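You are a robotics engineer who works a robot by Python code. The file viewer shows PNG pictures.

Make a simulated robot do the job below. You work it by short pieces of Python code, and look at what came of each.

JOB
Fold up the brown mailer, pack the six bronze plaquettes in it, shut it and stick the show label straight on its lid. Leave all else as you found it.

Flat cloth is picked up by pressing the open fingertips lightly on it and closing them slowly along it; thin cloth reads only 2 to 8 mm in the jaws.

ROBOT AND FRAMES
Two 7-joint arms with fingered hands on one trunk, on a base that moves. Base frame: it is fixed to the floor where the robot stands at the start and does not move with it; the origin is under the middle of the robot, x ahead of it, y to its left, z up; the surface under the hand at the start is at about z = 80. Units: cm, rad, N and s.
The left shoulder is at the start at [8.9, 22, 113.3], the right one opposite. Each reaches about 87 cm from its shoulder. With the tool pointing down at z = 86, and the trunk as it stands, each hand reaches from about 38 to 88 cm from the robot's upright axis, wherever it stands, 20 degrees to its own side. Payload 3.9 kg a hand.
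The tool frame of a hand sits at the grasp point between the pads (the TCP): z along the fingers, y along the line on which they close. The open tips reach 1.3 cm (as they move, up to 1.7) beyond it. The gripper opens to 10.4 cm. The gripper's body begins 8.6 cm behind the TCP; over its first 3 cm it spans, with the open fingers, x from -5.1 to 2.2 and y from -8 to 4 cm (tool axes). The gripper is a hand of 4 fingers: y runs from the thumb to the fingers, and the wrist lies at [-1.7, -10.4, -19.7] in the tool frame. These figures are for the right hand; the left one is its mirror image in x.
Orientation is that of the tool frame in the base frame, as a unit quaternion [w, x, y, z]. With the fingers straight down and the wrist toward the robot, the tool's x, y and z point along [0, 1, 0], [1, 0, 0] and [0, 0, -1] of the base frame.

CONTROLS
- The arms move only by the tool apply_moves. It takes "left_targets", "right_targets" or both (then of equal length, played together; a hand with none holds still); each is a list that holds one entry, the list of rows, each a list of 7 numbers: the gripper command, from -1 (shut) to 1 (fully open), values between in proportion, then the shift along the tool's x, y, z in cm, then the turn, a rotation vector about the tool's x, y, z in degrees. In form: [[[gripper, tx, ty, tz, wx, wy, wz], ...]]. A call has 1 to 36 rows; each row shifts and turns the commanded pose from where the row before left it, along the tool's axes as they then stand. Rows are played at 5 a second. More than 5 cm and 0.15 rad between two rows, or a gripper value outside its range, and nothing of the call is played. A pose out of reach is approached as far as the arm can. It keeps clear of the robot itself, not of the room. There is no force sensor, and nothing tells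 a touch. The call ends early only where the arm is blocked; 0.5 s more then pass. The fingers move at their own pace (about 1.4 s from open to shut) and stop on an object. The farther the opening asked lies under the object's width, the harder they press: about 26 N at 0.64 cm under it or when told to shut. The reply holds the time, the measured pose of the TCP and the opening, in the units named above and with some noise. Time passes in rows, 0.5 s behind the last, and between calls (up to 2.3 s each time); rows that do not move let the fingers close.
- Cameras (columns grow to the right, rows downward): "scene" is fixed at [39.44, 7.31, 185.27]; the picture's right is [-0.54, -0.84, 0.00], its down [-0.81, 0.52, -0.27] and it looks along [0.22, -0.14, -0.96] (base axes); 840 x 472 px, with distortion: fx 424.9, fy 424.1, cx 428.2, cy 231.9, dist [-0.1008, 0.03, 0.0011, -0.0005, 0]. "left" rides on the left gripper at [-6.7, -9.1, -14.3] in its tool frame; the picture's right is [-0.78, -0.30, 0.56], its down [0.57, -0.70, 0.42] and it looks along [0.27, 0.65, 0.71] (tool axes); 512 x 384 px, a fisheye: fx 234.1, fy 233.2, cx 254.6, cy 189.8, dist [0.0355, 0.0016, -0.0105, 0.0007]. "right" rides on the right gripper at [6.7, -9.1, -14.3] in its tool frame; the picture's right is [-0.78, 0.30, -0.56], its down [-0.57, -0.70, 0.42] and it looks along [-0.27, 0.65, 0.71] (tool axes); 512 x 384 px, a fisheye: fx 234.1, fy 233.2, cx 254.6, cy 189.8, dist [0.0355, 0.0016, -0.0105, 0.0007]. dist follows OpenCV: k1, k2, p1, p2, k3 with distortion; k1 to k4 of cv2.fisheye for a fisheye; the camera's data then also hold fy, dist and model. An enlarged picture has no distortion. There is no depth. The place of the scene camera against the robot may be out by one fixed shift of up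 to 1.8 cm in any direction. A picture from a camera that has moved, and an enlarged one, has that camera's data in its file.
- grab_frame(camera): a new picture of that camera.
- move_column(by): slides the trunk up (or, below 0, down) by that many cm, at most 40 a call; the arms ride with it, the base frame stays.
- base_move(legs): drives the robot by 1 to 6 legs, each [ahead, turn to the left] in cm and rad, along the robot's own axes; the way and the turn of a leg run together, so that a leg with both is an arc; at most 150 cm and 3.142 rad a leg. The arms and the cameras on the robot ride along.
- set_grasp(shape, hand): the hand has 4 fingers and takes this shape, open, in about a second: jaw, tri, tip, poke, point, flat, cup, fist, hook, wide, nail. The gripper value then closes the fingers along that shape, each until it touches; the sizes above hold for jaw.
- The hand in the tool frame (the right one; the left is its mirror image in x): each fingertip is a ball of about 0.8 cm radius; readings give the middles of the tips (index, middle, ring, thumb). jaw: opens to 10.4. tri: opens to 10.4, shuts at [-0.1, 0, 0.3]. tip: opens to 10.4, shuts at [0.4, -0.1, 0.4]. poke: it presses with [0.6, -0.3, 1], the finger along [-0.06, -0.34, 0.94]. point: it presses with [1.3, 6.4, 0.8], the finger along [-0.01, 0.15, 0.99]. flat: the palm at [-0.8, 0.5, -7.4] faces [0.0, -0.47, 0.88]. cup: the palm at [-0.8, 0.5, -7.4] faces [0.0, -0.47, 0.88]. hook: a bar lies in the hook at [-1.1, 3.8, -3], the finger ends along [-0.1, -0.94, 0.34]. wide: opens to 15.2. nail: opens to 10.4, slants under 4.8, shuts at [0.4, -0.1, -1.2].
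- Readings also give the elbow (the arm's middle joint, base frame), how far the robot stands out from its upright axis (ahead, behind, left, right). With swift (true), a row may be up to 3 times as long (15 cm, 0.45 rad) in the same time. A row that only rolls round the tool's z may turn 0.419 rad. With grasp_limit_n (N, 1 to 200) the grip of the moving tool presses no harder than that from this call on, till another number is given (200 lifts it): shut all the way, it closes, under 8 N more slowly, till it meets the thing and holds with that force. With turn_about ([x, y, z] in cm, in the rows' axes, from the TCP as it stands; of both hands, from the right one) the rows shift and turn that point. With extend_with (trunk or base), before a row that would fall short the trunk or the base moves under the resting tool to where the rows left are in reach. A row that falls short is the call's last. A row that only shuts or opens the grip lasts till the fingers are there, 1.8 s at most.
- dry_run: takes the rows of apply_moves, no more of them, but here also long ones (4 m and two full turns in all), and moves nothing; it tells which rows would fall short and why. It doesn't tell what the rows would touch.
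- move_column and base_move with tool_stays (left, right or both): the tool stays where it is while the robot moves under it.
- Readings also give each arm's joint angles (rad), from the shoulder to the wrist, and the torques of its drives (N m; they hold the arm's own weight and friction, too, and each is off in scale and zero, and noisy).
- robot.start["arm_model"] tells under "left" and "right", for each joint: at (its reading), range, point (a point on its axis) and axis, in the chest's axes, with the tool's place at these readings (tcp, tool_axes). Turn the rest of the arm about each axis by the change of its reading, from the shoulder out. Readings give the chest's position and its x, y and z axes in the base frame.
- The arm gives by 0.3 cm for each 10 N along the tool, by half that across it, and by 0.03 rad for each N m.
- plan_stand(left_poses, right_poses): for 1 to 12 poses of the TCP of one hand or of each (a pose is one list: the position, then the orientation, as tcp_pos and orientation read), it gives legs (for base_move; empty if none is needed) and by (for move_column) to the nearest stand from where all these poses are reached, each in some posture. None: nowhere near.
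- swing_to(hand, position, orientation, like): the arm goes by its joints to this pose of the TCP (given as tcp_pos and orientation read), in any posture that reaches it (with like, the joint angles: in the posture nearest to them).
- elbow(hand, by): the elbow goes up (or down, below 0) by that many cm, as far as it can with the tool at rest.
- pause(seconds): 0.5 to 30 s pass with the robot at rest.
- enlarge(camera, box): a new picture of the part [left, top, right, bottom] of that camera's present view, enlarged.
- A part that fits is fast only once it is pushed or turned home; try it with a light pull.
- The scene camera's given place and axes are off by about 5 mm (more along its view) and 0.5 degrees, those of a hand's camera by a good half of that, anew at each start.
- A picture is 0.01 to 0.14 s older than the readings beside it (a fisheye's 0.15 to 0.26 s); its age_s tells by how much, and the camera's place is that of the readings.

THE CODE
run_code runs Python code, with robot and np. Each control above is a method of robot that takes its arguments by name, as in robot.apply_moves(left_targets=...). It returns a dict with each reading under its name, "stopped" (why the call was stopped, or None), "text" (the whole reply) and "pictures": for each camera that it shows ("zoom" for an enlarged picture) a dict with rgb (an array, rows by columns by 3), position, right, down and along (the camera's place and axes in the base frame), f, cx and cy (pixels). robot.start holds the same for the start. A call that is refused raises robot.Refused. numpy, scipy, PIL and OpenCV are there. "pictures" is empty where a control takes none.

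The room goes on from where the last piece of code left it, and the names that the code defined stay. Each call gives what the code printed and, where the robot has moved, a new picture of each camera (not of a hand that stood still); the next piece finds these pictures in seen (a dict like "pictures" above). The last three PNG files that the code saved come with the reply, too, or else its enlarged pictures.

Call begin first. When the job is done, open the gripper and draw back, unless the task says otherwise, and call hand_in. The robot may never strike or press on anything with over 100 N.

Request:
begin()

```text
The code runs in /workdir/runs/start0.
time: 0.0
left_tcp_pos: [52.0, 8.67, 109.79]
left_orientation: [0.0, 0.707, 0.707, 0.0]
left_width: 10.37
left_shape: jaw
left_fingertips: [[-1.2, 5.79, 0.33], [1.04, 6.02, 0.42], [3.53, 6.02, -0.04], [-0.02, -6.01, 0.09]]
left_joint angles: [1.122, 0.855, -0.583, 2.222, 1.007, -1.948, 1.222]
left_joint torques: [15.25, 6.98, 8.64, 1.34, -0.85, 0.32, 0.29]
left_elbow: [32.71, 37.73, 109.3]
right_tcp_pos: [49.95, -34.36, 107.59]
right_orientation: [-0.001, 0.708, 0.707, 0.001]
right_width: 10.36
right_shape: jaw
right_fingertips: [[1.22, 5.87, 0.33], [-1.13, 5.93, 0.39], [-3.43, 5.9, 0.04], [0.04, -5.97, 0.15]]
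right_joint angles: [0.791, 2.124, -0.564, 2.295, 1.705, -0.944, 0.723]
right_joint torques: [8.16, 10.69, 8.47, -4.1, -1.14, 0.66, 0.05]
right_elbow: [6.11, -47.33, 126.66]
trunk travel left (down, up): [-57.5, 36.5]
robot x, y, heading: [0.02, -0.13, 0.001]
stands out: [59.7, 23.5, 45.4, 55.6]
chest position: [-0.06, 0.1, 112.28]
chest axes: [[1.0, 0.0, -0.0002], [0.0, 1.0, 0.0001], [0.0002, -0.0001, 1.0]]
at 0 s; pictures: scene, right, left
```

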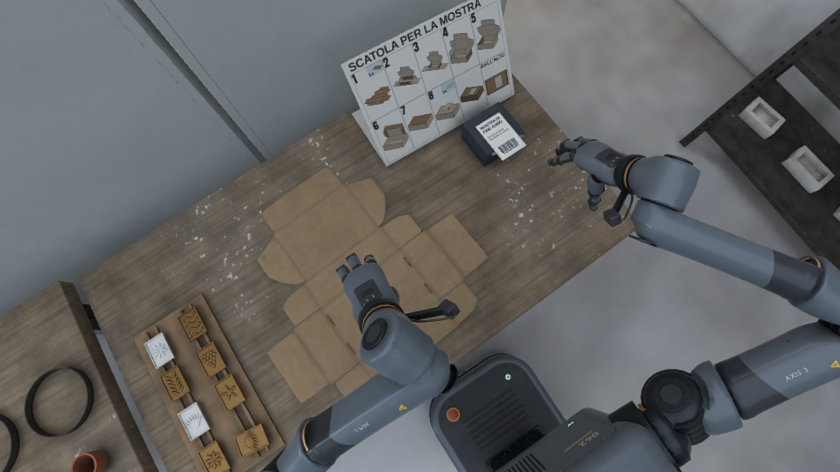

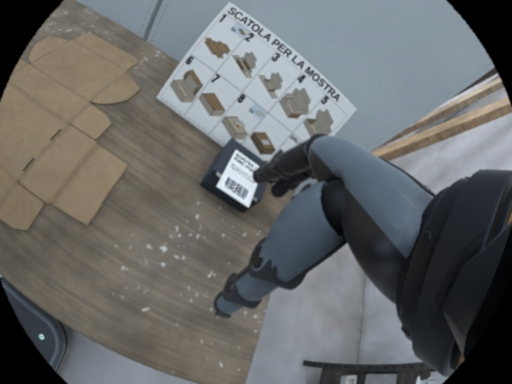

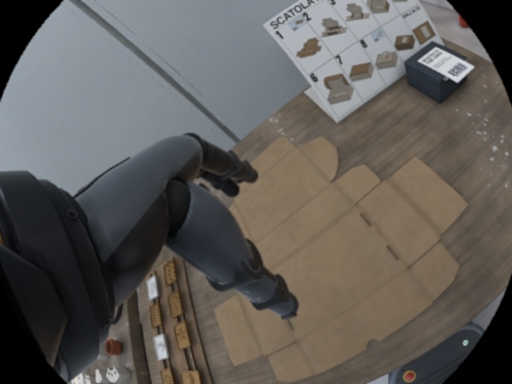

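```python
from PIL import Image
import json
print(robot.start.keys())
print({k:v for k,v in robot.start['pictures']['scene'].items() if k!='rgb'})
r=robot.enlarge(camera='scene',box=[335,0,525,170])
print(r['pictures']['zoom']['rgb'].shape, {k:v for k,v in r['pictures']['zoom'].items() if k!='rgb'})
r=robot.enlarge(camera='scene',box=[240,150,500,420])
r=robot.enlarge(camera='scene',box=[120,285,300,472])
print(robot.start['arm_model'])
```

```text
dict_keys(['stopped', 'text', 'time', 'left_tcp_pos', 'left_orientation', 'left_width', 'left_shape', 'left_fingertips', 'left_joint angles', 'left_joint torques', 'left_elbow', 'right_tcp_pos', 'right_orientation', 'right_width', 'right_shape', 'right_fingertips', 'right_joint angles', 'right_joint torques', 'right_elbow', 'trunk travel left (down, up)', 'robot x, y, heading', 'stands out', 'chest position', 'chest axes', 'pictures', 'arm_model'])
{'position': array([ 39.44,   7.31, 185.27]), 'right': array([-0.54  , -0.8416,  0.    ]), 'down': array([-0.8115,  0.5207, -0.2654]), 'along': array([ 0.2234, -0.1433, -0.9641]), 'f': 424.9, 'cx': 428.2, 'cy': 231.9, 'fy': 424.1, 'dist': array([-0.1008,  0.03  ,  0.0011, -0.0005,  0.    ]), 'model': 'radial', 'age_s': 0.03}
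(475, 840, 3) {'position': array([ 39.44,   7.31, 185.27]), 'right': array([-0.54  , -0.8416,  0.    ]), 'down': array([-0.8115,  0.5207, -0.2654]), 'along': array([ 0.2234, -0.1433, -0.9641]), 'f': 1127.1, 'cx': 414.7, 'cy': 639.3, 'age_s': 0.03}
{'left': {'at': [1.12137, 0.85486, -0.58329, 2.22163, 1.00723, -1.94744, 1.22208], 'range': [[-1.15192, 2.96706], [-0.40143, 2.56563], [-2.56563, 2.56563], [0.03491, 2.51327], [-2.86234, 2.86234], [-2.00713, 2.00713], [-3.00197, 3.00197]], 'point': [[6.98, 15.36, 0.01], [8.83, 21.97, 1.12], [15.47, 27.28, -0.59], [32.83, 37.8, -3.21], [36.12, 28.58, 2.44], [41.5, 10.43, 17.17], [44.81, 10.43, 12.77]], 'axis': [[0.0, -0.9554, -0.2955], [0.4343, -0.2661, 0.8606], [-0.7656, -0.6125, 0.1969], [0.157, -0.4748, -0.866], [-0.0325, 0.8739, -0.485], [-0.7505, -0.3418, -0.5656], [-0.6018, 0.0, 0.7986]], 'slides': [False, False, False, False, False, False, False], 'tcp': [51.94, 8.75, -2.49], 'tool_axes': [[-0.0002, 1.0, -0.0001], [1.0, 0.0002, 0.0], [0.0, -0.0001, -1.0]]}, 'right': {'at': [0.79063, 2.12389, -0.56444, 2.29458, 1.70588, -0.94422, 0.72257], 'range': [[-1.15192, 2.96706], [-0.40143, 2.56563], [-2.56563, 2.56563], [0.03491, 2.51327], [-2.86234, 2.86234], [-2.00713, 2.00713], [-3.00197, 3.00197]], 'point': [[6.98, -15.35, 0.01], [8.44, -22.12, 0.59], [6.9, -29.69, 4.53], [6.16, -47.53, 14.52], [16.81, -43.76, 14.95], [39.5, -36.0, 15.03], [42.81, -36.0, 10.63]], 'axis': [[0.0, -0.9553, 0.2956], [-0.7033, -0.2101, -0.6791], [-0.1781, -0.8728, 0.4544], [-0.2053, 0.4846, 0.8503], [0.839, 0.5345, -0.102], [0.527, -0.7514, 0.3971], [0.6018, 0.0, -0.7987]], 'slides': [False, False, False, False, False, False, False], 'tcp': [49.95, -34.32, -4.63], 'tool_axes': [[0.0016, 1.0, 0.0011], [1.0, -0.0016, 0.0], [0.0, 0.0011, -1.0]]}}
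at 0 s; pictures: 002_zoom.png, 003_zoom.png, 004_zoom.png
```

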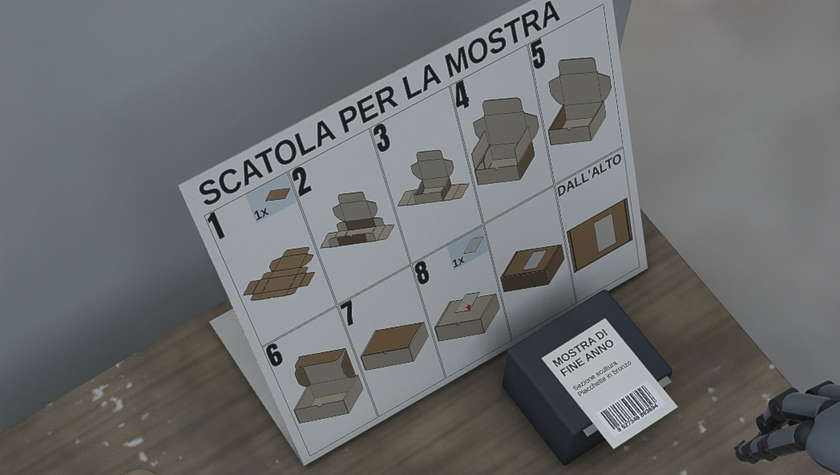

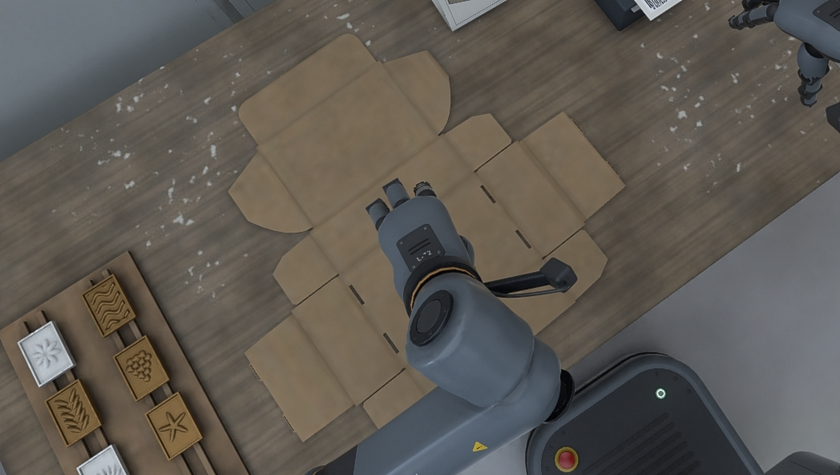

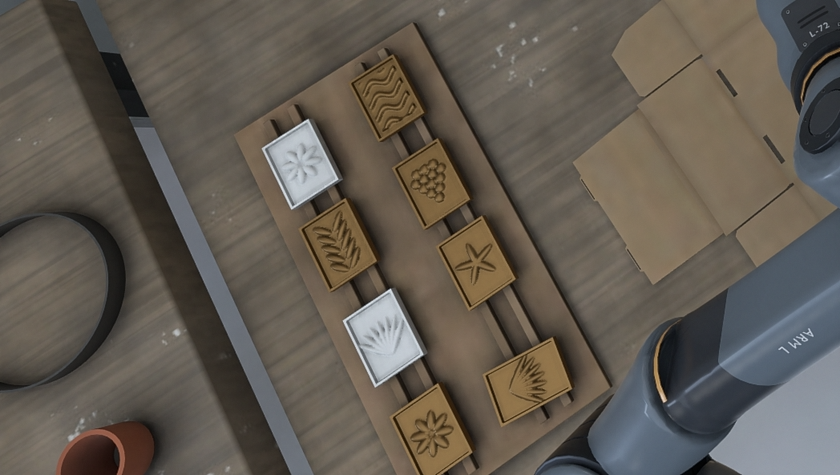

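```python
r=robot.enlarge(camera='scene',box=[345,50,425,115])
r=robot.enlarge(camera='scene',box=[410,10,510,85])
r=robot.enlarge(camera='scene',box=[365,85,465,160])
```

```text
at 0 s; pictures: 005_zoom.png, 006_zoom.png, 007_zoom.png
```

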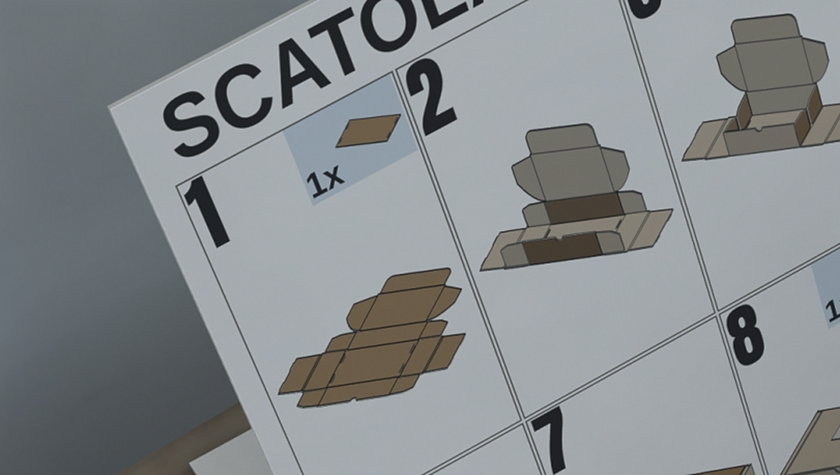

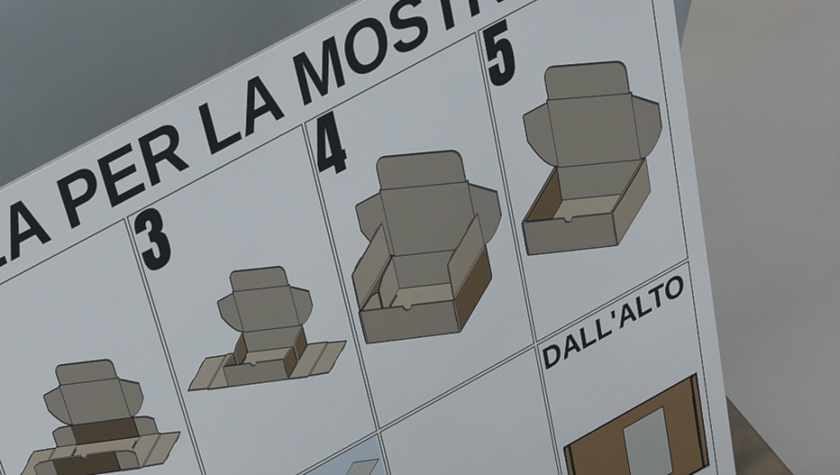

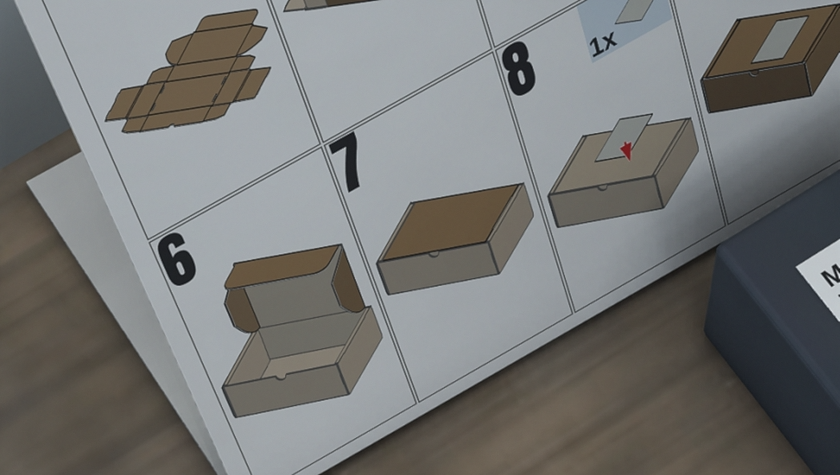

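```python
import cv2
from scipy.spatial.transform import Rotation as Rot
np.set_printoptions(precision=2,suppress=True,linewidth=160)
def proj(pic,P):
    P=np.atleast_2d(np.array(P,float))-pic['position']
    x=P@pic['right'];y=P@pic['down'];z=P@pic['along']
    fx=pic['f'];fy=pic.get('fy',fx)
    m=pic.get('model',None)
    if m is None:
        return np.stack([fx*x/z+pic['cx'],fy*y/z+pic['cy']],-1)
    d=pic['dist']
    if m=='radial':
        a=x/z;b=y/z;r2=a*a+b*b
        k=1+d[0]*r2+d[1]*r2**2+d[4]*r2**3
        u=a*k+2*d[2]*a*b+d[3]*(r2+2*a*a);v=b*k+d[2]*(r2+2*b*b)+2*d[3]*a*b
        return np.stack([fx*u+pic['cx'],fy*v+pic['cy']],-1)
    r=np.hypot(x,y)+1e-9;th=np.arctan2(r,z)
    td=th*(1+d[0]*th**2+d[1]*th**4+d[2]*th**6+d[3]*th**8)
    return np.stack([fx*td*x/r+pic['cx'],fy*td*y/r+pic['cy']],-1)
def ray(pic,uv):
    uv=np.atleast_2d(np.array(uv,float))
    fx=pic['f'];fy=pic.get('fy',fx)
    m=pic.get('model',None)
    K=np.array([[fx,0,pic['cx']],[0,fy,pic['cy']],[0,0,1.]])
    if m is None:
        n=np.stack([(uv[:,0]-pic['cx'])/fx,(uv[:,1]-pic['cy'])/fy],-1)
    elif m=='radial':
        n=cv2.undistortPointsIter(uv.reshape(-1,1,2),K,np.array(pic['dist'],float),None,None,(3,50,1e-9)).reshape(-1,2)
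    else:
        n=cv2.fisheye.undistortPoints(uv.reshape(-1,1,2),K,np.array(pic['dist'],float)[:4]).reshape(-1,2)
    D=n[:,:1]*pic['right']+n[:,1:]*pic['down']+pic['along']
    return D/np.linalg.norm(D,axis=1,keepdims=True)
def onz(pic,uv,z):
    D=ray(pic,uv);t=(z-pic['position'][2])/D[:,2]
    return pic['position']+D*t[:,None]
def tri(obs):
    A=np.zeros((3,3));b=np.zeros(3)
    for pic,uv in obs:
        d=ray(pic,uv)[0];M=np.eye(3)-np.outer(d,d);A+=M;b+=M@pic['position']
    p=np.linalg.solve(A,b)
    res=[np.linalg.norm(np.cross(p-pic['position'],ray(pic,uv)[0])) for pic,uv in obs]
    return p,np.array(res)
def ortho(pic,z,x0,x1,y0,y1,s=12,name=None,grid=5):
    # top view: up = +x, left = +y
    W=int((y1-y0)*s);H=int((x1-x0)*s)
    yy=y1-(np.arange(W)+.5)/s;xx=x1-(np.arange(H)+.5)/s
    Y,X=np.meshgrid(yy,xx)
    uv=proj(pic,np.stack([X.ravel(),Y.ravel(),np.full(X.size,z)],-1)).astype(np.float32)
    im=cv2.remap(np.ascontiguousarray(pic['rgb']),uv[:,0].reshape(H,W),uv[:,1].reshape(H,W),cv2.INTER_CUBIC)
    if grid:
        for x in range(int(np.ceil(x0/grid))*grid,int(x1)+1,grid):
            v=int((x1-x)*s);cv2.line(im,(0,v),(12,v),(255,255,0),1);cv2.putText(im,str(x),(14,v+4),0,.4,(255,255,0),1)
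            for y in range(int(np.ceil(y0/grid))*grid,int(y1)+1,grid):
                u=int((y1-y)*s);cv2.circle(im,(u,v),1,(0,255,255),-1)
        for y in range(int(np.ceil(y0/grid))*grid,int(y1)+1,grid):
            u=int((y1-y)*s);cv2.line(im,(u,0),(u,12),(255,255,0),1);cv2.putText(im,str(y),(u-8,24),0,.4,(255,255,0),1)
    if name: Image.fromarray(im).save(name)
    return im
def zoom(cam,box):
    return robot.enlarge(camera=cam,box=[int(b) for b in box])['pictures']['zoom']
z1=zoom('scene',[450,45,525,110])
z2=zoom('scene',[450,95,540,170])
z3=zoom('scene',[385,50,430,95])
```

```text
at 0 s; pictures: 008_zoom.png, 009_zoom.png, 010_zoom.png
```

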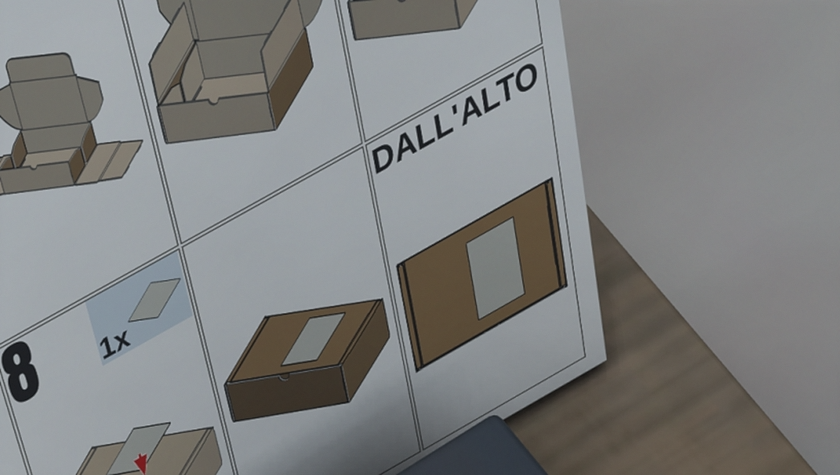

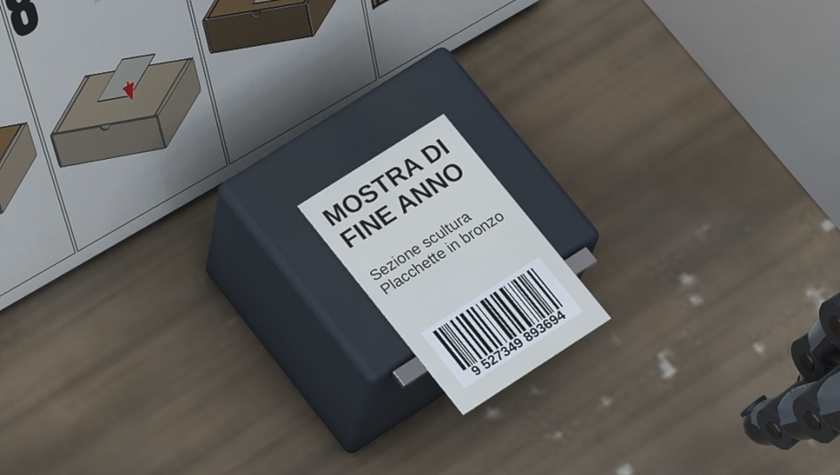

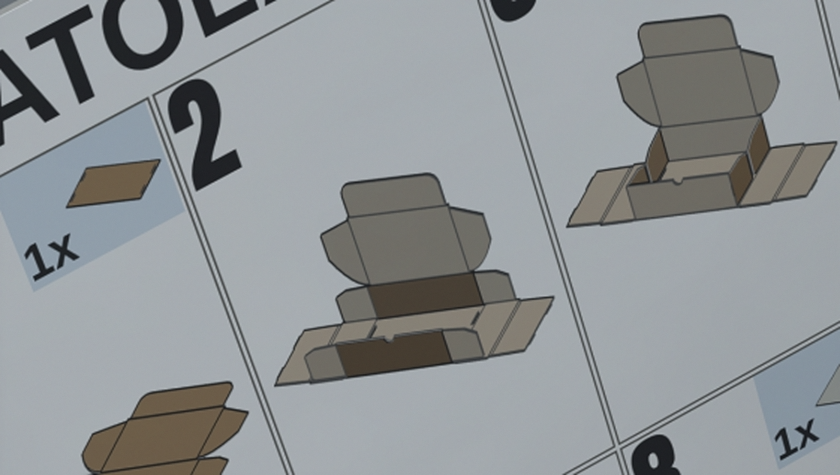

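```python
from scipy.spatial.transform import Slerp
S={'r':robot.start}
GR={'left':1.0,'right':1.0}
def q2R(q): return Rot.from_quat([q[1],q[2],q[3],q[0]]).as_matrix()
def R2q(R):
    q=Rot.from_matrix(R).as_quat(); return [float(q[3]),float(q[0]),float(q[1]),float(q[2])]
def pose(h):
    r=S['r']; return np.array(r[h+'_tcp_pos'],float),q2R(r[h+'_orientation'])
def upd(r):
    if 'left_tcp_pos' in r: S['r']=r
    return r
def Rx(a): return Rot.from_euler('x',a,degrees=True).as_matrix()
def Ry(a): return Rot.from_euler('y',a,degrees=True).as_matrix()
def Rz(a): return Rot.from_euler('z',a,degrees=True).as_matrix()
R0=np.array([[0,1,0],[1,0,0],[0,0,-1.]]).T
def interp(p0,Ra,p1,Rb,n):
    rv=Rot.from_matrix(Ra.T@Rb).as_rotvec()
    return [(p0+(p1-p0)*(i+1)/n,Ra@Rot.from_rotvec(rv*(i+1)/n).as_matrix()) for i in range(n)]
def nsteps(p0,Ra,p1,Rb,step,astep):
    ang=np.linalg.norm(Rot.from_matrix(Ra.T@Rb).as_rotvec())
    return max(1,int(np.ceil(np.linalg.norm(p1-p0)/step-1e-6)),int(np.ceil(ang/astep-1e-6)))
def torows(p,R,seq):
    rows=[]
    for (p1,R1,g) in seq:
        t=R.T@(p1-p);w=np.degrees(Rot.from_matrix(R.T@R1).as_rotvec())
        rows.append([float(g)]+[float(v) for v in t]+[float(v) for v in w]);p,R=p1,R1
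    return rows
def show(h):
    r=S['r'];p,R=pose(h)
    print(h,'t',r['time'],'pos',p,'x',R[:,0],'y',R[:,1],'z',R[:,2],'w',r[h+'_width'],'q',r[h+'_joint angles'],'elb',r[h+'_elbow'])
def tips(h):
    p,R=pose(h); return p+np.array(S['r'][h+'_fingertips'])@R.T
p,R=pose('left')
seq=[(a,b,1) for a,b in interp(p,R,np.array([42,45,118.]),R0,9)]
rows=torows(p,R,seq)
print(robot.dry_run(left_targets=[rows])['text'])
r=upd(robot.apply_moves(left_targets=[rows]))
print(r['text'])
```

```text
every row is in reach
left fingertips at the last pose, as now bent (base frame): [[47.9, 43.9, 117.6], [48.0, 46.2, 117.5], [48.0, 48.6, 117.9], [36.0, 45.1, 117.8]]
time: 2.5
left_tcp_pos: [41.86, 44.99, 117.81]
left_orientation: [0.0, 0.708, 0.707, 0.0]
left_width: 10.37
left_shape: jaw
left_fingertips: [[-1.2, 5.79, 0.33], [1.04, 6.02, 0.42], [3.53, 6.02, -0.04], [-0.02, -6.01, 0.09]]
left_joint angles: [0.012, 1.436, 0.853, 2.059, 1.574, -1.812, 0.398]
left_joint torques: [7.75, 18.44, 6.88, 0.88, -0.58, 0.62, 0.35]
left_elbow: [9.45, 51.3, 110.58]
right_tcp_pos: [49.97, -34.41, 107.57]
right_orientation: [-0.001, 0.708, 0.707, 0.001]
right_width: 10.36
right_shape: jaw
right_fingertips: [[1.22, 5.87, 0.33], [-1.13, 5.93, 0.39], [-3.52, 5.99, 0.01], [0.04, -5.97, 0.15]]
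right_joint angles: [0.789, 2.124, -0.562, 2.293, 1.707, -0.946, 0.721]
right_joint torques: [7.78, 9.89, 8.36, -3.66, -1.15, 0.77, 0.04]
right_elbow: [6.11, -47.33, 126.66]
left joints allow a turn about the tool's z of: [1.396, -1.047]
trunk travel left (down, up): [-57.5, 36.5]
robot x, y, heading: [0.02, -0.13, 0.001]
stands out: [57.7, 23.5, 57.8, 55.6]
chest position: [-0.06, 0.06, 112.24]
chest axes: [[1.0, 0.0001, -0.0002], [-0.0001, 1.0, 0.0005], [0.0002, -0.0005, 1.0]]
at 2 s; pictures: scene, left
```

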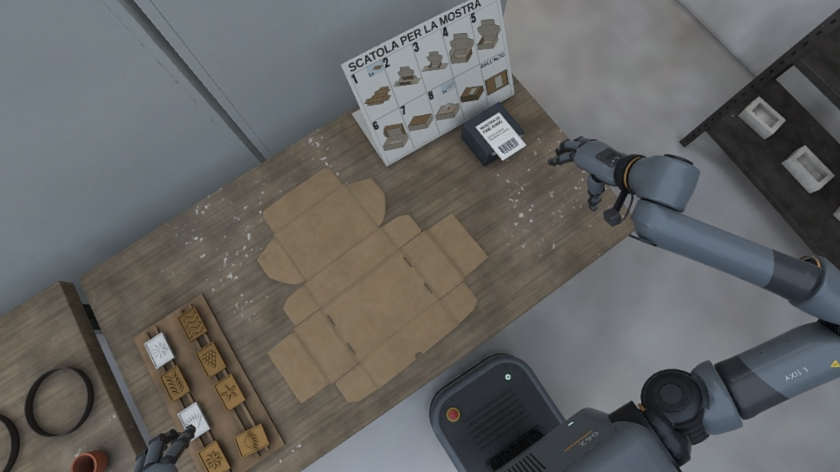

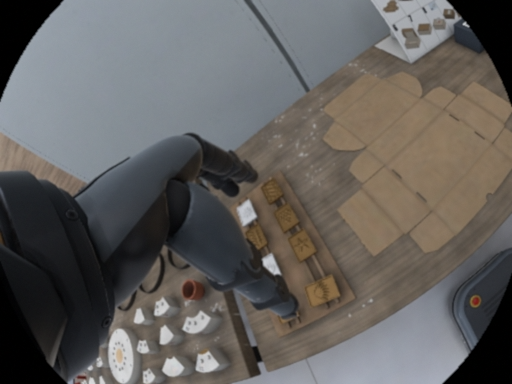

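```python
zb=zoom('scene',[245,155,500,415])
ortho(zb,80,28,82,-22,38,s=18,name='o1.png')
sc=seen['scene']
ortho(sc,80,20,100,-55,80,s=8,name='o2.png',grid=10)
zl=zoom('left',[310,50,512,270])
ortho(zl,80,28,82,-22,38,s=18,name='o3.png')
P0={'zb':zb,'sc':sc,'zl':zl}
```

```text
at 2 s; pictures: o1.png, o2.png, o3.png
```

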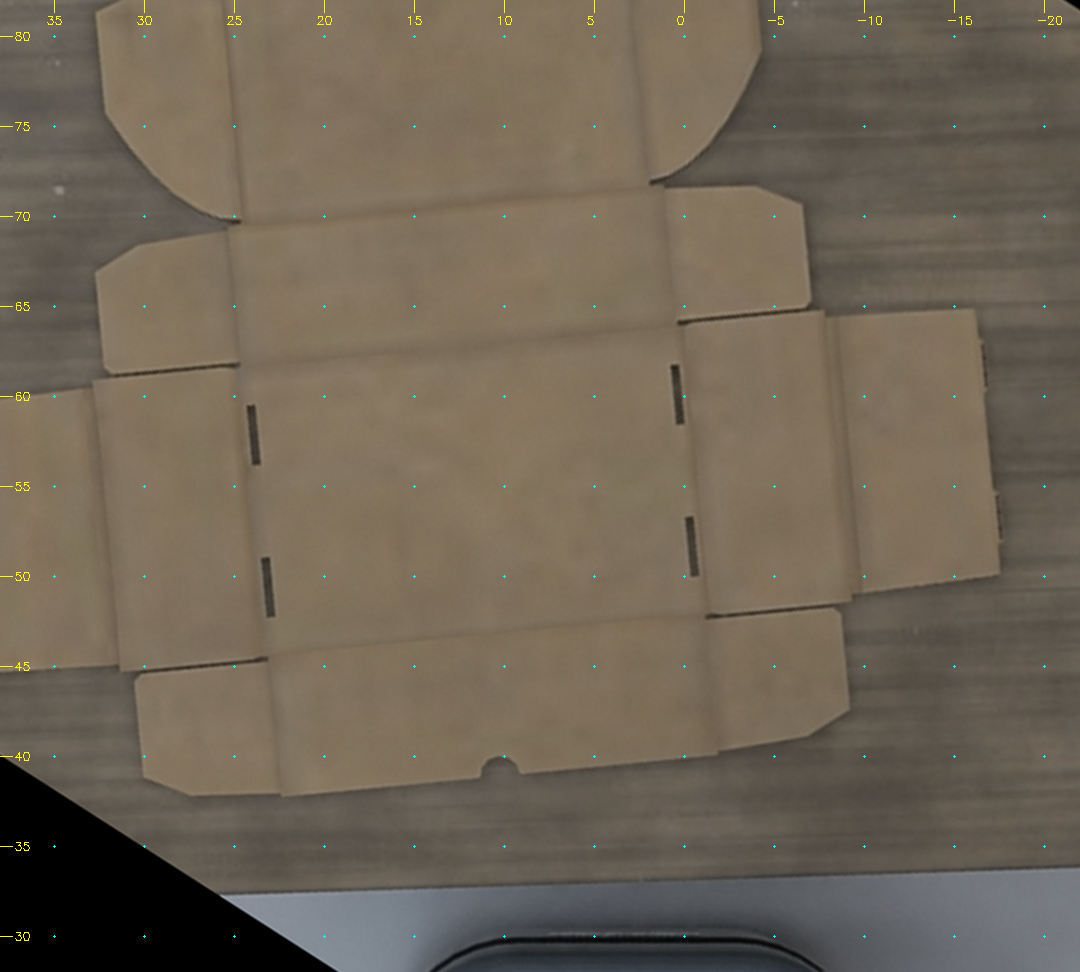

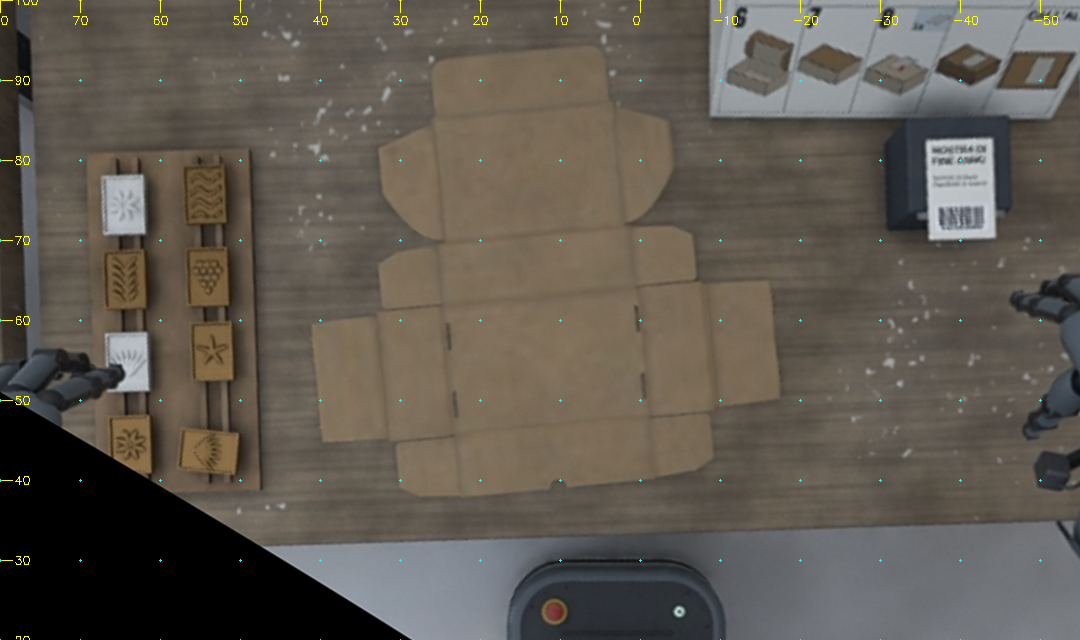

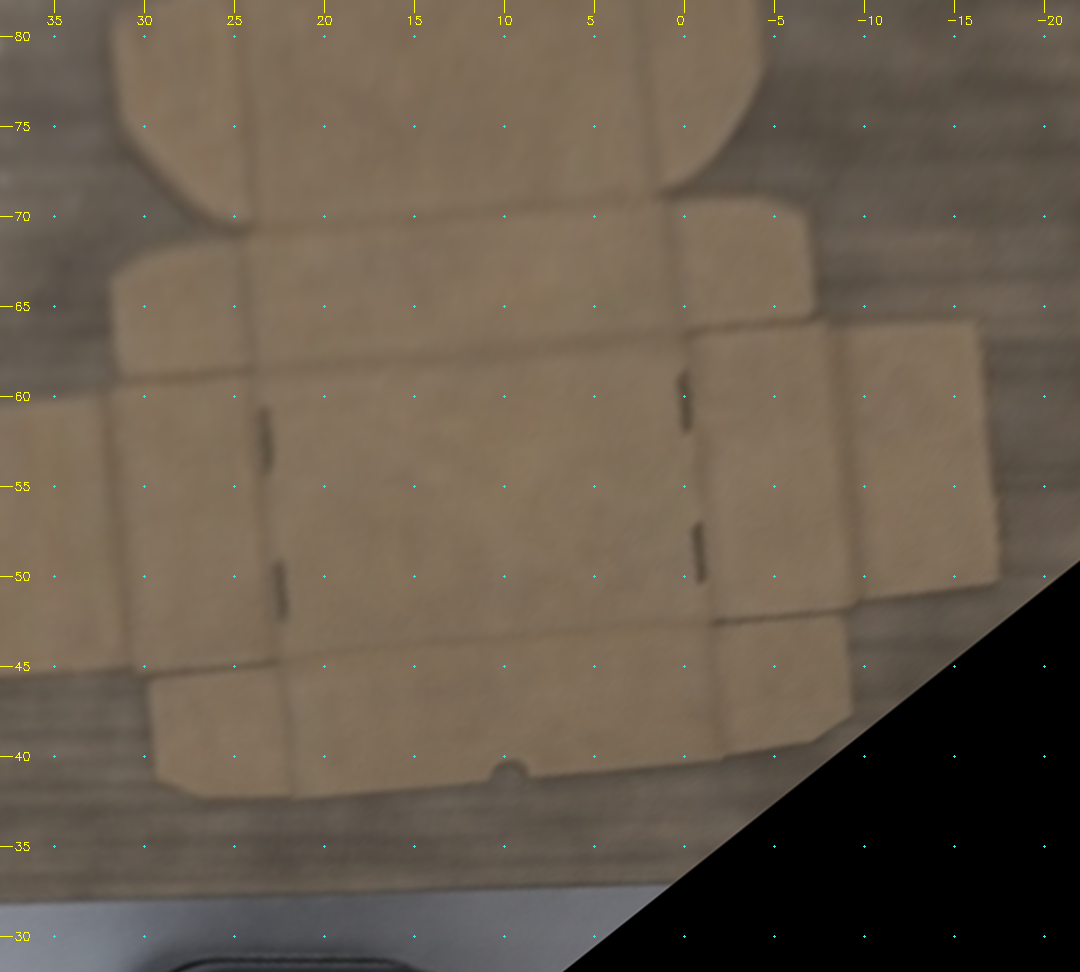

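```python
def zoomat(cam,P,half,pic=None):
    pic=pic or robot.grab_frame(camera=cam)['pictures'][cam]
    u,v=proj(pic,P)[0]
    H,W=pic['rgb'].shape[:2]
    hw=half;hh=half*H/W
    u=np.clip(u,hw,W-hw);v=np.clip(v,hh,H-hh)
    return zoom(cam,[u-hw,v-hh,u+hw,v+hh])
a=zoomat('scene',[57,-9,80],70,sc)
b=zoomat('scene',[53,33,80],70,sc)
c=zoomat('scene',[83,14,80],90,sc)
P0.update(a=a,b=b,c=c)
```

```text
at 2 s; pictures: 016_zoom.png, 017_zoom.png, 018_zoom.png
```

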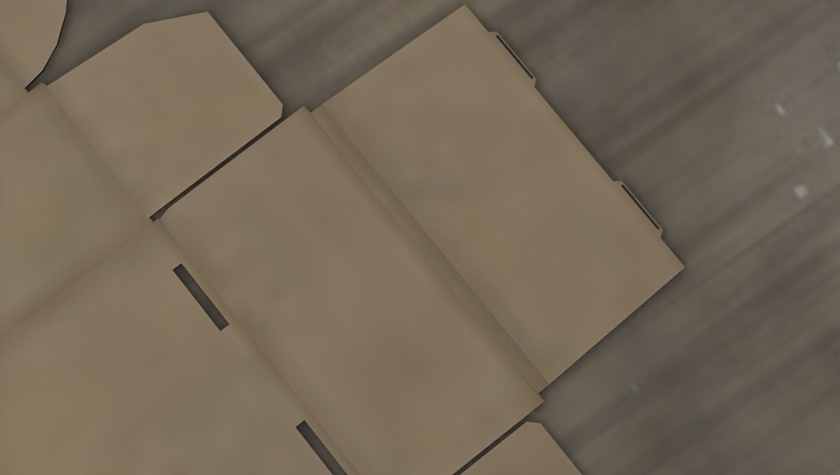

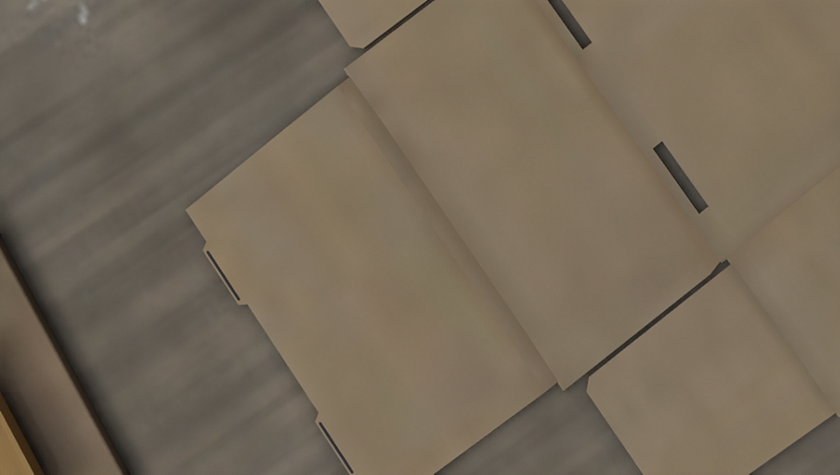

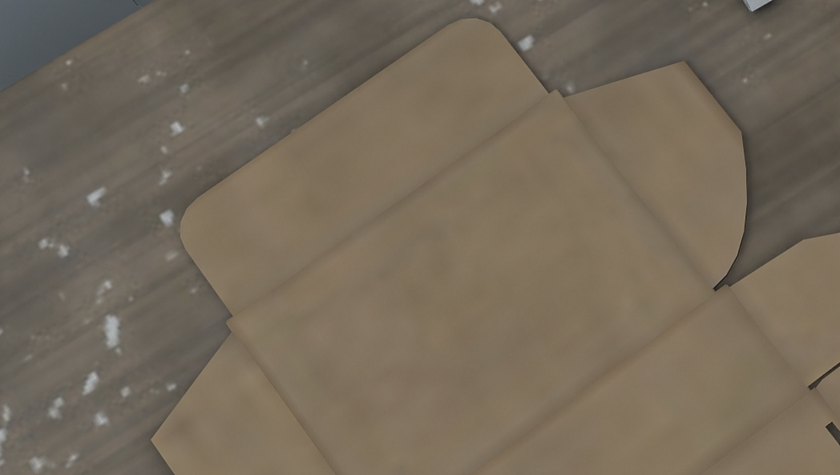

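```python
CMD={}
def cur(h):
    return CMD[h] if h in CMD else pose(h)
def path(h,wps,step=2.5,astep=0.12,start=None,g0=None):
    p,R=start if start is not None else cur(h)
    g=GR[h] if g0 is None else g0
    seq=[]
    for w in wps:
        p1=p if w[0] is None else np.array(w[0],float)
        R1=R if len(w)<2 or w[1] is None else w[1]
        g1=g if len(w)<3 or w[2] is None else w[2]
        n=nsteps(p,R,p1,R1,step,astep) if len(w)<4 else max(w[3],nsteps(p,R,p1,R1,4.8,0.145))
        for i,(a,b) in enumerate(interp(p,R,p1,R1,n)): seq.append((a,b,g+(g1-g)*(i+1)/n))
        p,R,g=p1,R1,g1
    return seq
def play(left=None,right=None,quiet=False,**kw):
    seqs={h:list(s) for h,s in (('left',left),('right',right)) if s}
    n=max(len(s) for s in seqs.values())
    for s in seqs.values():
        while len(s)<n: s.append(s[-1])
    for i in range(0,n,36):
        a={}
        for h,s in seqs.items():
            p,R=cur(h);a[h+'_targets']=[torows(p,R,s[i:i+36])]
        r=upd(robot.apply_moves(**a,**kw))
        for h,s in seqs.items():
            e=s[i:i+36][-1];CMD[h]=(e[0].copy(),e[1].copy());GR[h]=e[2]
        extra=[l for l in r['text'].split('\n') if not any(l.startswith(k) for k in('time','left_','right_','trunk','robot x','stands','chest','left joints','right joints','at '))]
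        if extra: print(extra)
        if r['stopped']:
            print('STOPPED',r['stopped'])
            for h in seqs: CMD.pop(h,None)
            break
    if not quiet:
        for h in seqs:
            p,R=pose(h);e=seqs[h][-1]
            print(h,'t',r['time'],'pos',p,'err',p-e[0],'rot err',np.degrees(Rot.from_matrix(R@e[1].T).as_rotvec()),'w',r[h+'_width'],'q',np.array(r[h+'_joint angles']))
    return r
def go(h,p=None,R=None,g=None,step=2.5,astep=0.12,**kw):
    return play(**{h:path(h,[(p,R,g)],step,astep)},**kw)
def dry(h,wps,step=4.5,astep=0.14):
    seq=path(h,wps,step,astep);p,R=cur(h)
    rows=torows(p,R,seq)
    if len(rows)>36:
        rows=torows(p,R,path(h,wps,50,3))
    t=robot.dry_run(**{h+'_targets':[rows]})['text'];print(h,t);return t
dry('right',[([50,-30,90],Rz(40)@R0)])
r=go('right',[50,-30,90],Rz(40)@R0)
pr1=r['pictures']['right']
zr1=zoomat('right',[56,-15,80],80,pr1)
```

```text
right every row is in reach
right fingertips at the last pose, as now bent (base frame): [[53.7, -25.2, 89.7], [55.3, -26.9, 89.6], [56.8, -28.8, 90.0], [45.4, -33.8, 89.9]]
right t 4.5 pos [ 50.   -29.91  89.92] err [ 0.    0.09 -0.08] rot err [ 0.05  0.1  -0.21] w 10.37 q [ 0.62  1.84 -0.79  2.24  1.74 -0.62 -0.08]
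Traceback (most recent call last):
  File "code7", line 50, in <module>
    pr1=r['pictures']['right']
        ~~~~~~~~~~~~~^^^^^^^^^
KeyError: 'right'
at 4 s; pictures: scene, right
```

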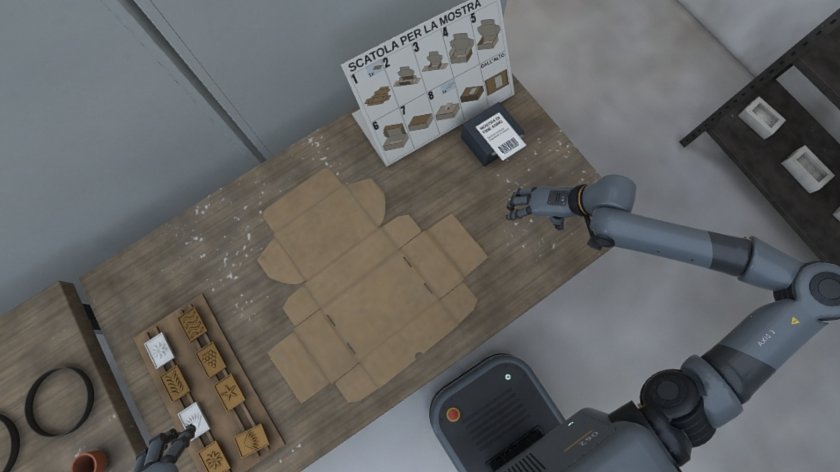

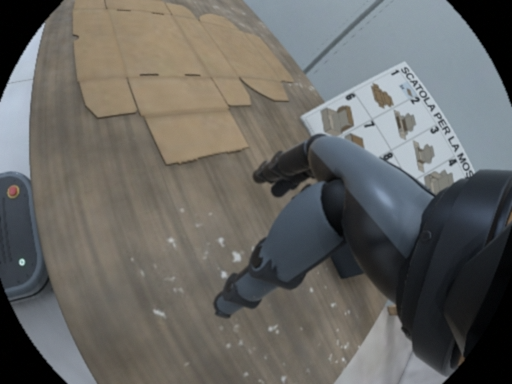

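```python
pr1=seen['right']
zr1=zoom('right',[120,70,270,180])
zr2=zoom('right',[190,0,320,110])
zr3=zoom('right',[50,0,200,125])
```

```text
at 4 s; pictures: 022_zoom.png, 023_zoom.png, 024_zoom.png
```

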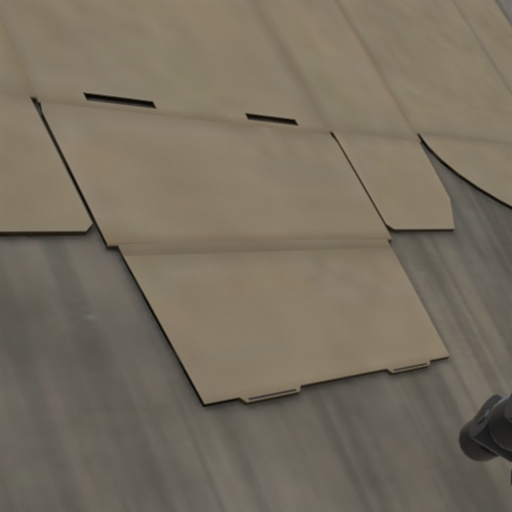

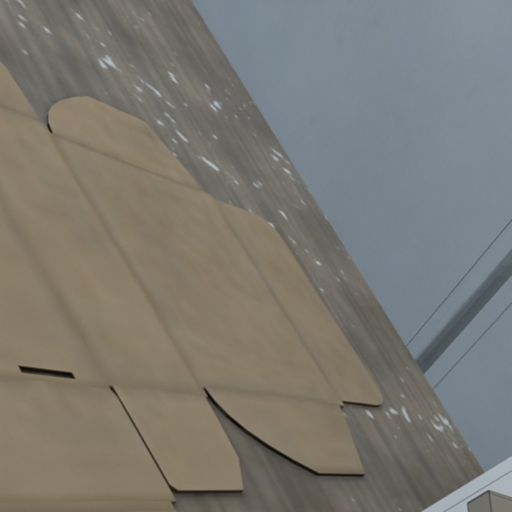

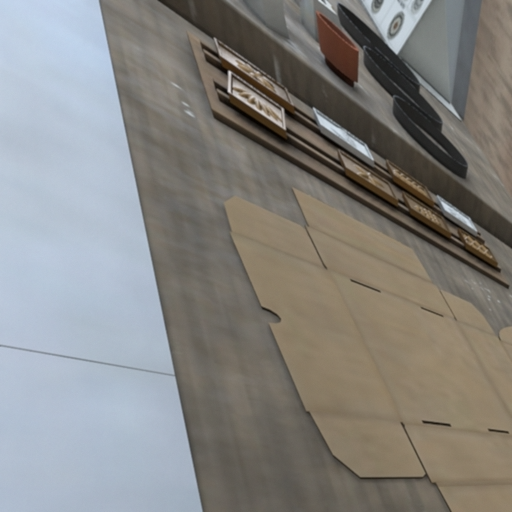

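```python
a=P0['a']
pairs={'inner front':((204,403),(685,268)),'inner back':((449,356),(465,4)),'outer front':((107,245),(544,401)),'outer back':((391,238),(304,106)),
'slotB inner back':((296,119),(173,269)),'slotB inner front':((246,113),(221,330)),'slotF inner back':((154,100),(296,427)),
'earB tip':((451,203),(145,23)),'earB corner':((454,228),(208,11)),'earB low':((393,228),(283,104)),'earF':((88,231),(540,424))}
for k,(u,v) in pairs.items(): print(k,*tri([(zr1,u),(a,v)]))
print(zr1['position'])
```

```text
inner front [ 49.87 -17.55  79.93] [0.12 0.12]
inner back [ 64.66 -16.1   79.83] [0.23 0.23]
outer front [48.38 -9.39 79.73] [0.15 0.15]
outer back [64.55 -7.73 79.77] [0.24 0.24]
slotB inner back [61.51  0.77 79.76] [0.21 0.21]
slotB inner front [58.21  0.42 79.75] [0.18 0.18]
slotF inner back [53.06 -0.06 79.79] [0.15 0.15]
earB tip [71.57 -3.97 79.54] [0.2 0.2]
earB corner [70.4  -6.47 79.81] [0.29 0.29]
earB low [65.07 -6.99 79.82] [0.27 0.27]
earF [47.73 -8.73 79.77] [0.08 0.08]
[ 38.75 -30.52 104.37]
at 4 s; pictures: none, as the robot has not moved
```

```python
r=go('right',[50,-25,97],R0)
r=upd(robot.set_grasp(shape='nail',hand='right'))
print(r['right_fingertips'],r['right_width'])
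for g in [0.5,0,-0.2,-0.4,-0.6,-0.8,-1]:
    r=play(right=path('right',[(None,None,g,1),(None,None,g,3)]),quiet=True)
    print(g,r['right_width'],r['right_fingertips'])
r=play(right=path('right',[(None,None,-0.4,1),(None,None,-0.4,3)]),quiet=True)
z=zoom('right',[190,130,370,310])
```

```text
right t 6.1 pos [ 49.92 -24.9   97.15] err [-0.08  0.1   0.15] rot err [-0.16 -0.32  0.08] w 10.37 q [ 0.7   1.76 -0.7   2.48  1.09 -1.07  1.17]
[[1.2, 5.79, 0.3], [-1.08, -0.3, -4.07], [-2.99, -0.76, -5.14], [0.04, -5.97, 0.15]] 9.84
0.5 7.8 [[1.09, 4.59, 0.4], [-1.06, -0.42, -4.58], [-2.97, -0.61, -5.37], [0.0, -4.81, 0.34]]
0 5.2 [[1.05, 3.29, -0.93], [-1.06, -0.42, -4.58], [-2.97, -0.61, -5.37], [-0.08, -3.35, -0.97]]
-0.2 4.08 [[0.96, 2.76, -1.21], [-1.12, -0.33, -4.61], [-2.97, -0.61, -5.37], [0.01, -2.86, -1.35]]
-0.4 3.12 [[0.91, 2.21, -1.27], [-1.11, -0.31, -4.63], [-2.97, -0.61, -5.37], [0.08, -2.39, -1.28]]
-0.6 2.01 [[0.9, 1.75, -1.15], [-1.11, -0.31, -4.63], [-2.97, -0.61, -5.37], [0.01, -1.85, -1.28]]
-0.8 0.93 [[0.78, 1.22, -1.25], [-1.11, -0.31, -4.63], [-2.97, -0.61, -5.37], [0.05, -1.31, -1.33]]
-1 0.0 [[0.71, 0.16, -1.27], [-1.04, -0.46, -5.18], [-2.99, -0.65, -6.0], [-0.24, -0.38, -1.57]]
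at 20 s; pictures: scene, right, 035_zoom.png
```

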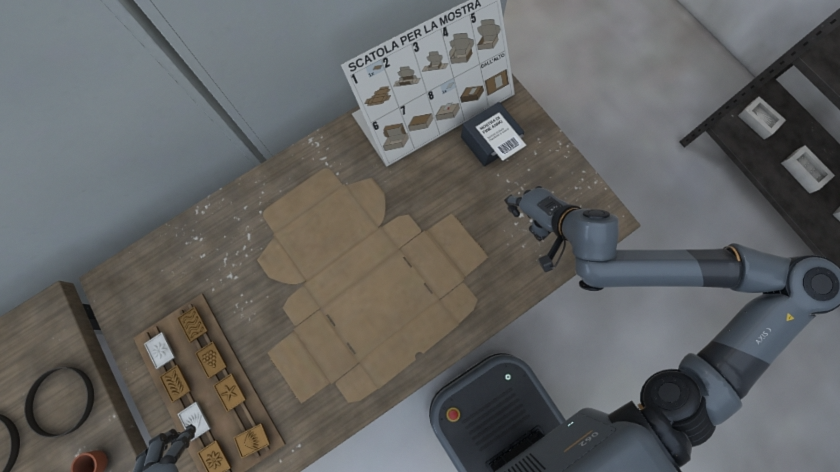

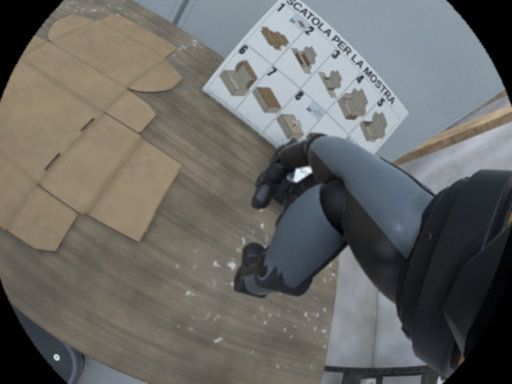

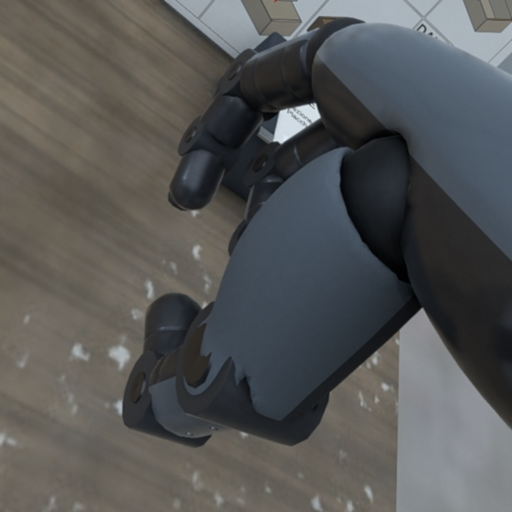

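```python
Rr=Rz(25)@Rx(45)@R0
dry('right',[([50,-10,100],Rr)])
r=play(right=path('right',[([50,-10,100],Rr)]),left=path('left',[([50,20,106],Rz(-10)@R0)]))
pl=robot.grab_frame(camera='left')['pictures']['left']
t=tips('right');print(t)
z=zoomat('left',(t[0]+t[3])/2,35,pl)
z=zoomat('left',(t[0]+t[3])/2-Rr[:,2]*6,110,pl)
```

```text
right every row is in reach
right fingertips at the last pose, as now bent (base frame): [[52.1, -9.2, 101.4], [51.5, -13.7, 102.4], [51.9, -15.6, 101.7], [48.2, -11.8, 100.9]]
left t 22.5 pos [ 50.24  20.1  106.18] err [0.24 0.1  0.18] rot err [-0.18 -0.15  0.34] w 10.37 q [-0.1   2.35  0.39  2.33  1.77 -0.74  0.94]
right t 22.5 pos [50.08 -9.92 99.84] err [ 0.08  0.08 -0.16] rot err [-0.28  0.09 -0.2 ] w 3.06 q [ 0.71  1.46 -0.6   2.21  1.96 -0.73  0.59]
[[ 52.13  -9.24 101.33]
 [ 51.56 -13.76 102.29]
 [ 51.98 -15.68 101.61]
 [ 48.33 -11.7  100.79]]
at 23 s; pictures: scene, right, left, 040_zoom.png, 041_zoom.png
```

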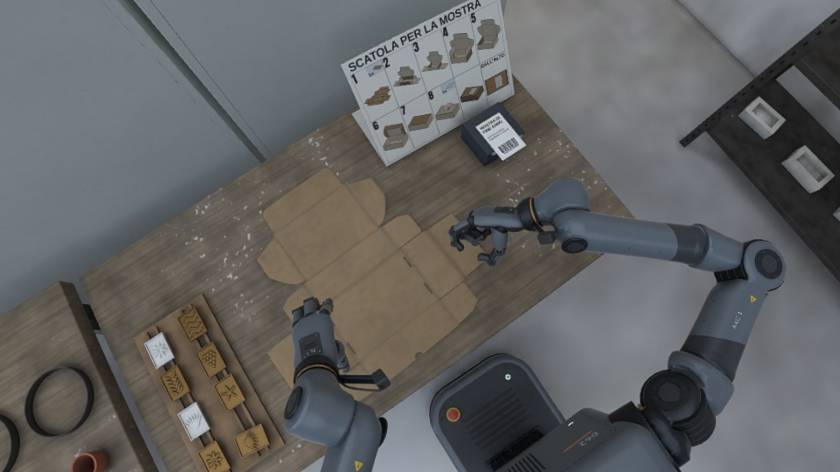

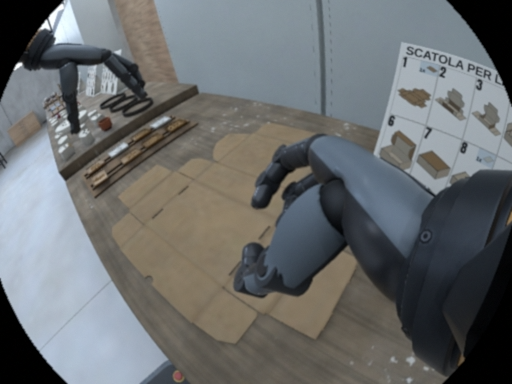

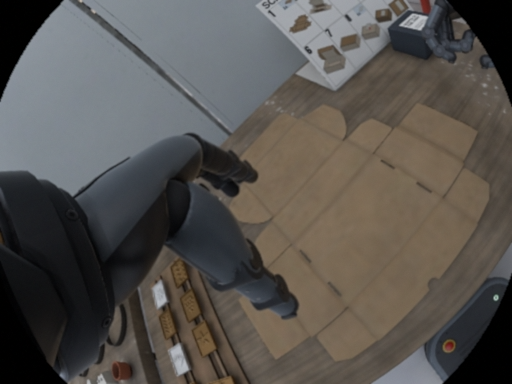

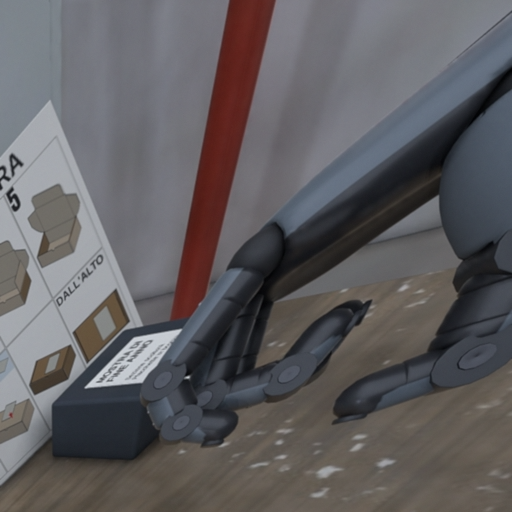

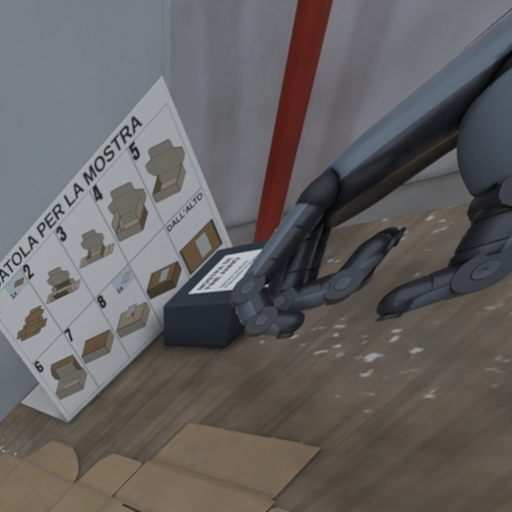

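```python
r=play(left=path('left',[([52,12,104],Rz(-45)@Ry(-10)@R0)]))
pl=robot.grab_frame(camera='left')['pictures']['left']
t=tips('right');print(t, proj(pl,t))
z=zoomat('left',(t[0]+t[3])/2,42,pl)
def planeview(pic,O,ex,ey,w,h,s,name=None,marks=()):
    # picture of the plane O + a*ex + b*ey; right = ex, up = ey
    W=int(w*s);H=int(h*s)
    A,B=np.meshgrid((np.arange(W)+.5)/s-w/2,h/2-(np.arange(H)+.5)/s)
    P=np.array(O)+A.reshape(-1,1)*ex+B.reshape(-1,1)*ey
    uv=proj(pic,P).astype(np.float32)
    im=cv2.remap(np.ascontiguousarray(pic['rgb']),uv[:,0].reshape(H,W),uv[:,1].reshape(H,W),cv2.INTER_CUBIC)
    im=np.clip((im/255.)**0.6*255,0,255).astype(np.uint8)
    for a in range(-int(w/2),int(w/2)+1):
        for b in range(-int(h/2),int(h/2)+1):
            cv2.circle(im,(int((a+w/2)*s),int((h/2-b)*s)),2 if (a or b) else 4,(0,255,255),-1)
    for m in marks:
        d=np.array(m)-O;cv2.circle(im,(int((d@ex+w/2)*s),int((h/2-d@ey)*s)),int(.8*s),(255,0,0),1)
    if name: Image.fromarray(im).save(name)
    return im
p,R=pose('right')
planeview(z,p+R[:,0]*0.5,-R[:,1],-R[:,2],14,10,60,'o1.png',marks=[t[0],t[3]]);
print(R.T@(z['position']-p))
```

```text
left t 24.3 pos [ 52.14  11.99 104.16] err [ 0.14 -0.01  0.16] rot err [ 0.16 -0.24  0.23] w 10.37 q [-0.53  2.36  0.75  2.21  2.04 -0.4   0.19]
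[[ 52.14  -9.29 101.32]
 [ 51.57 -13.81 102.28]
 [ 51.99 -15.73 101.6 ]
 [ 48.34 -11.75 100.78]] [[339.04  89.61]
 [346.02  64.49]
 [347.58  62.35]
 [370.25  76.37]]
[31.36  0.79  7.37]
at 24 s; pictures: scene, left, o1.png
```

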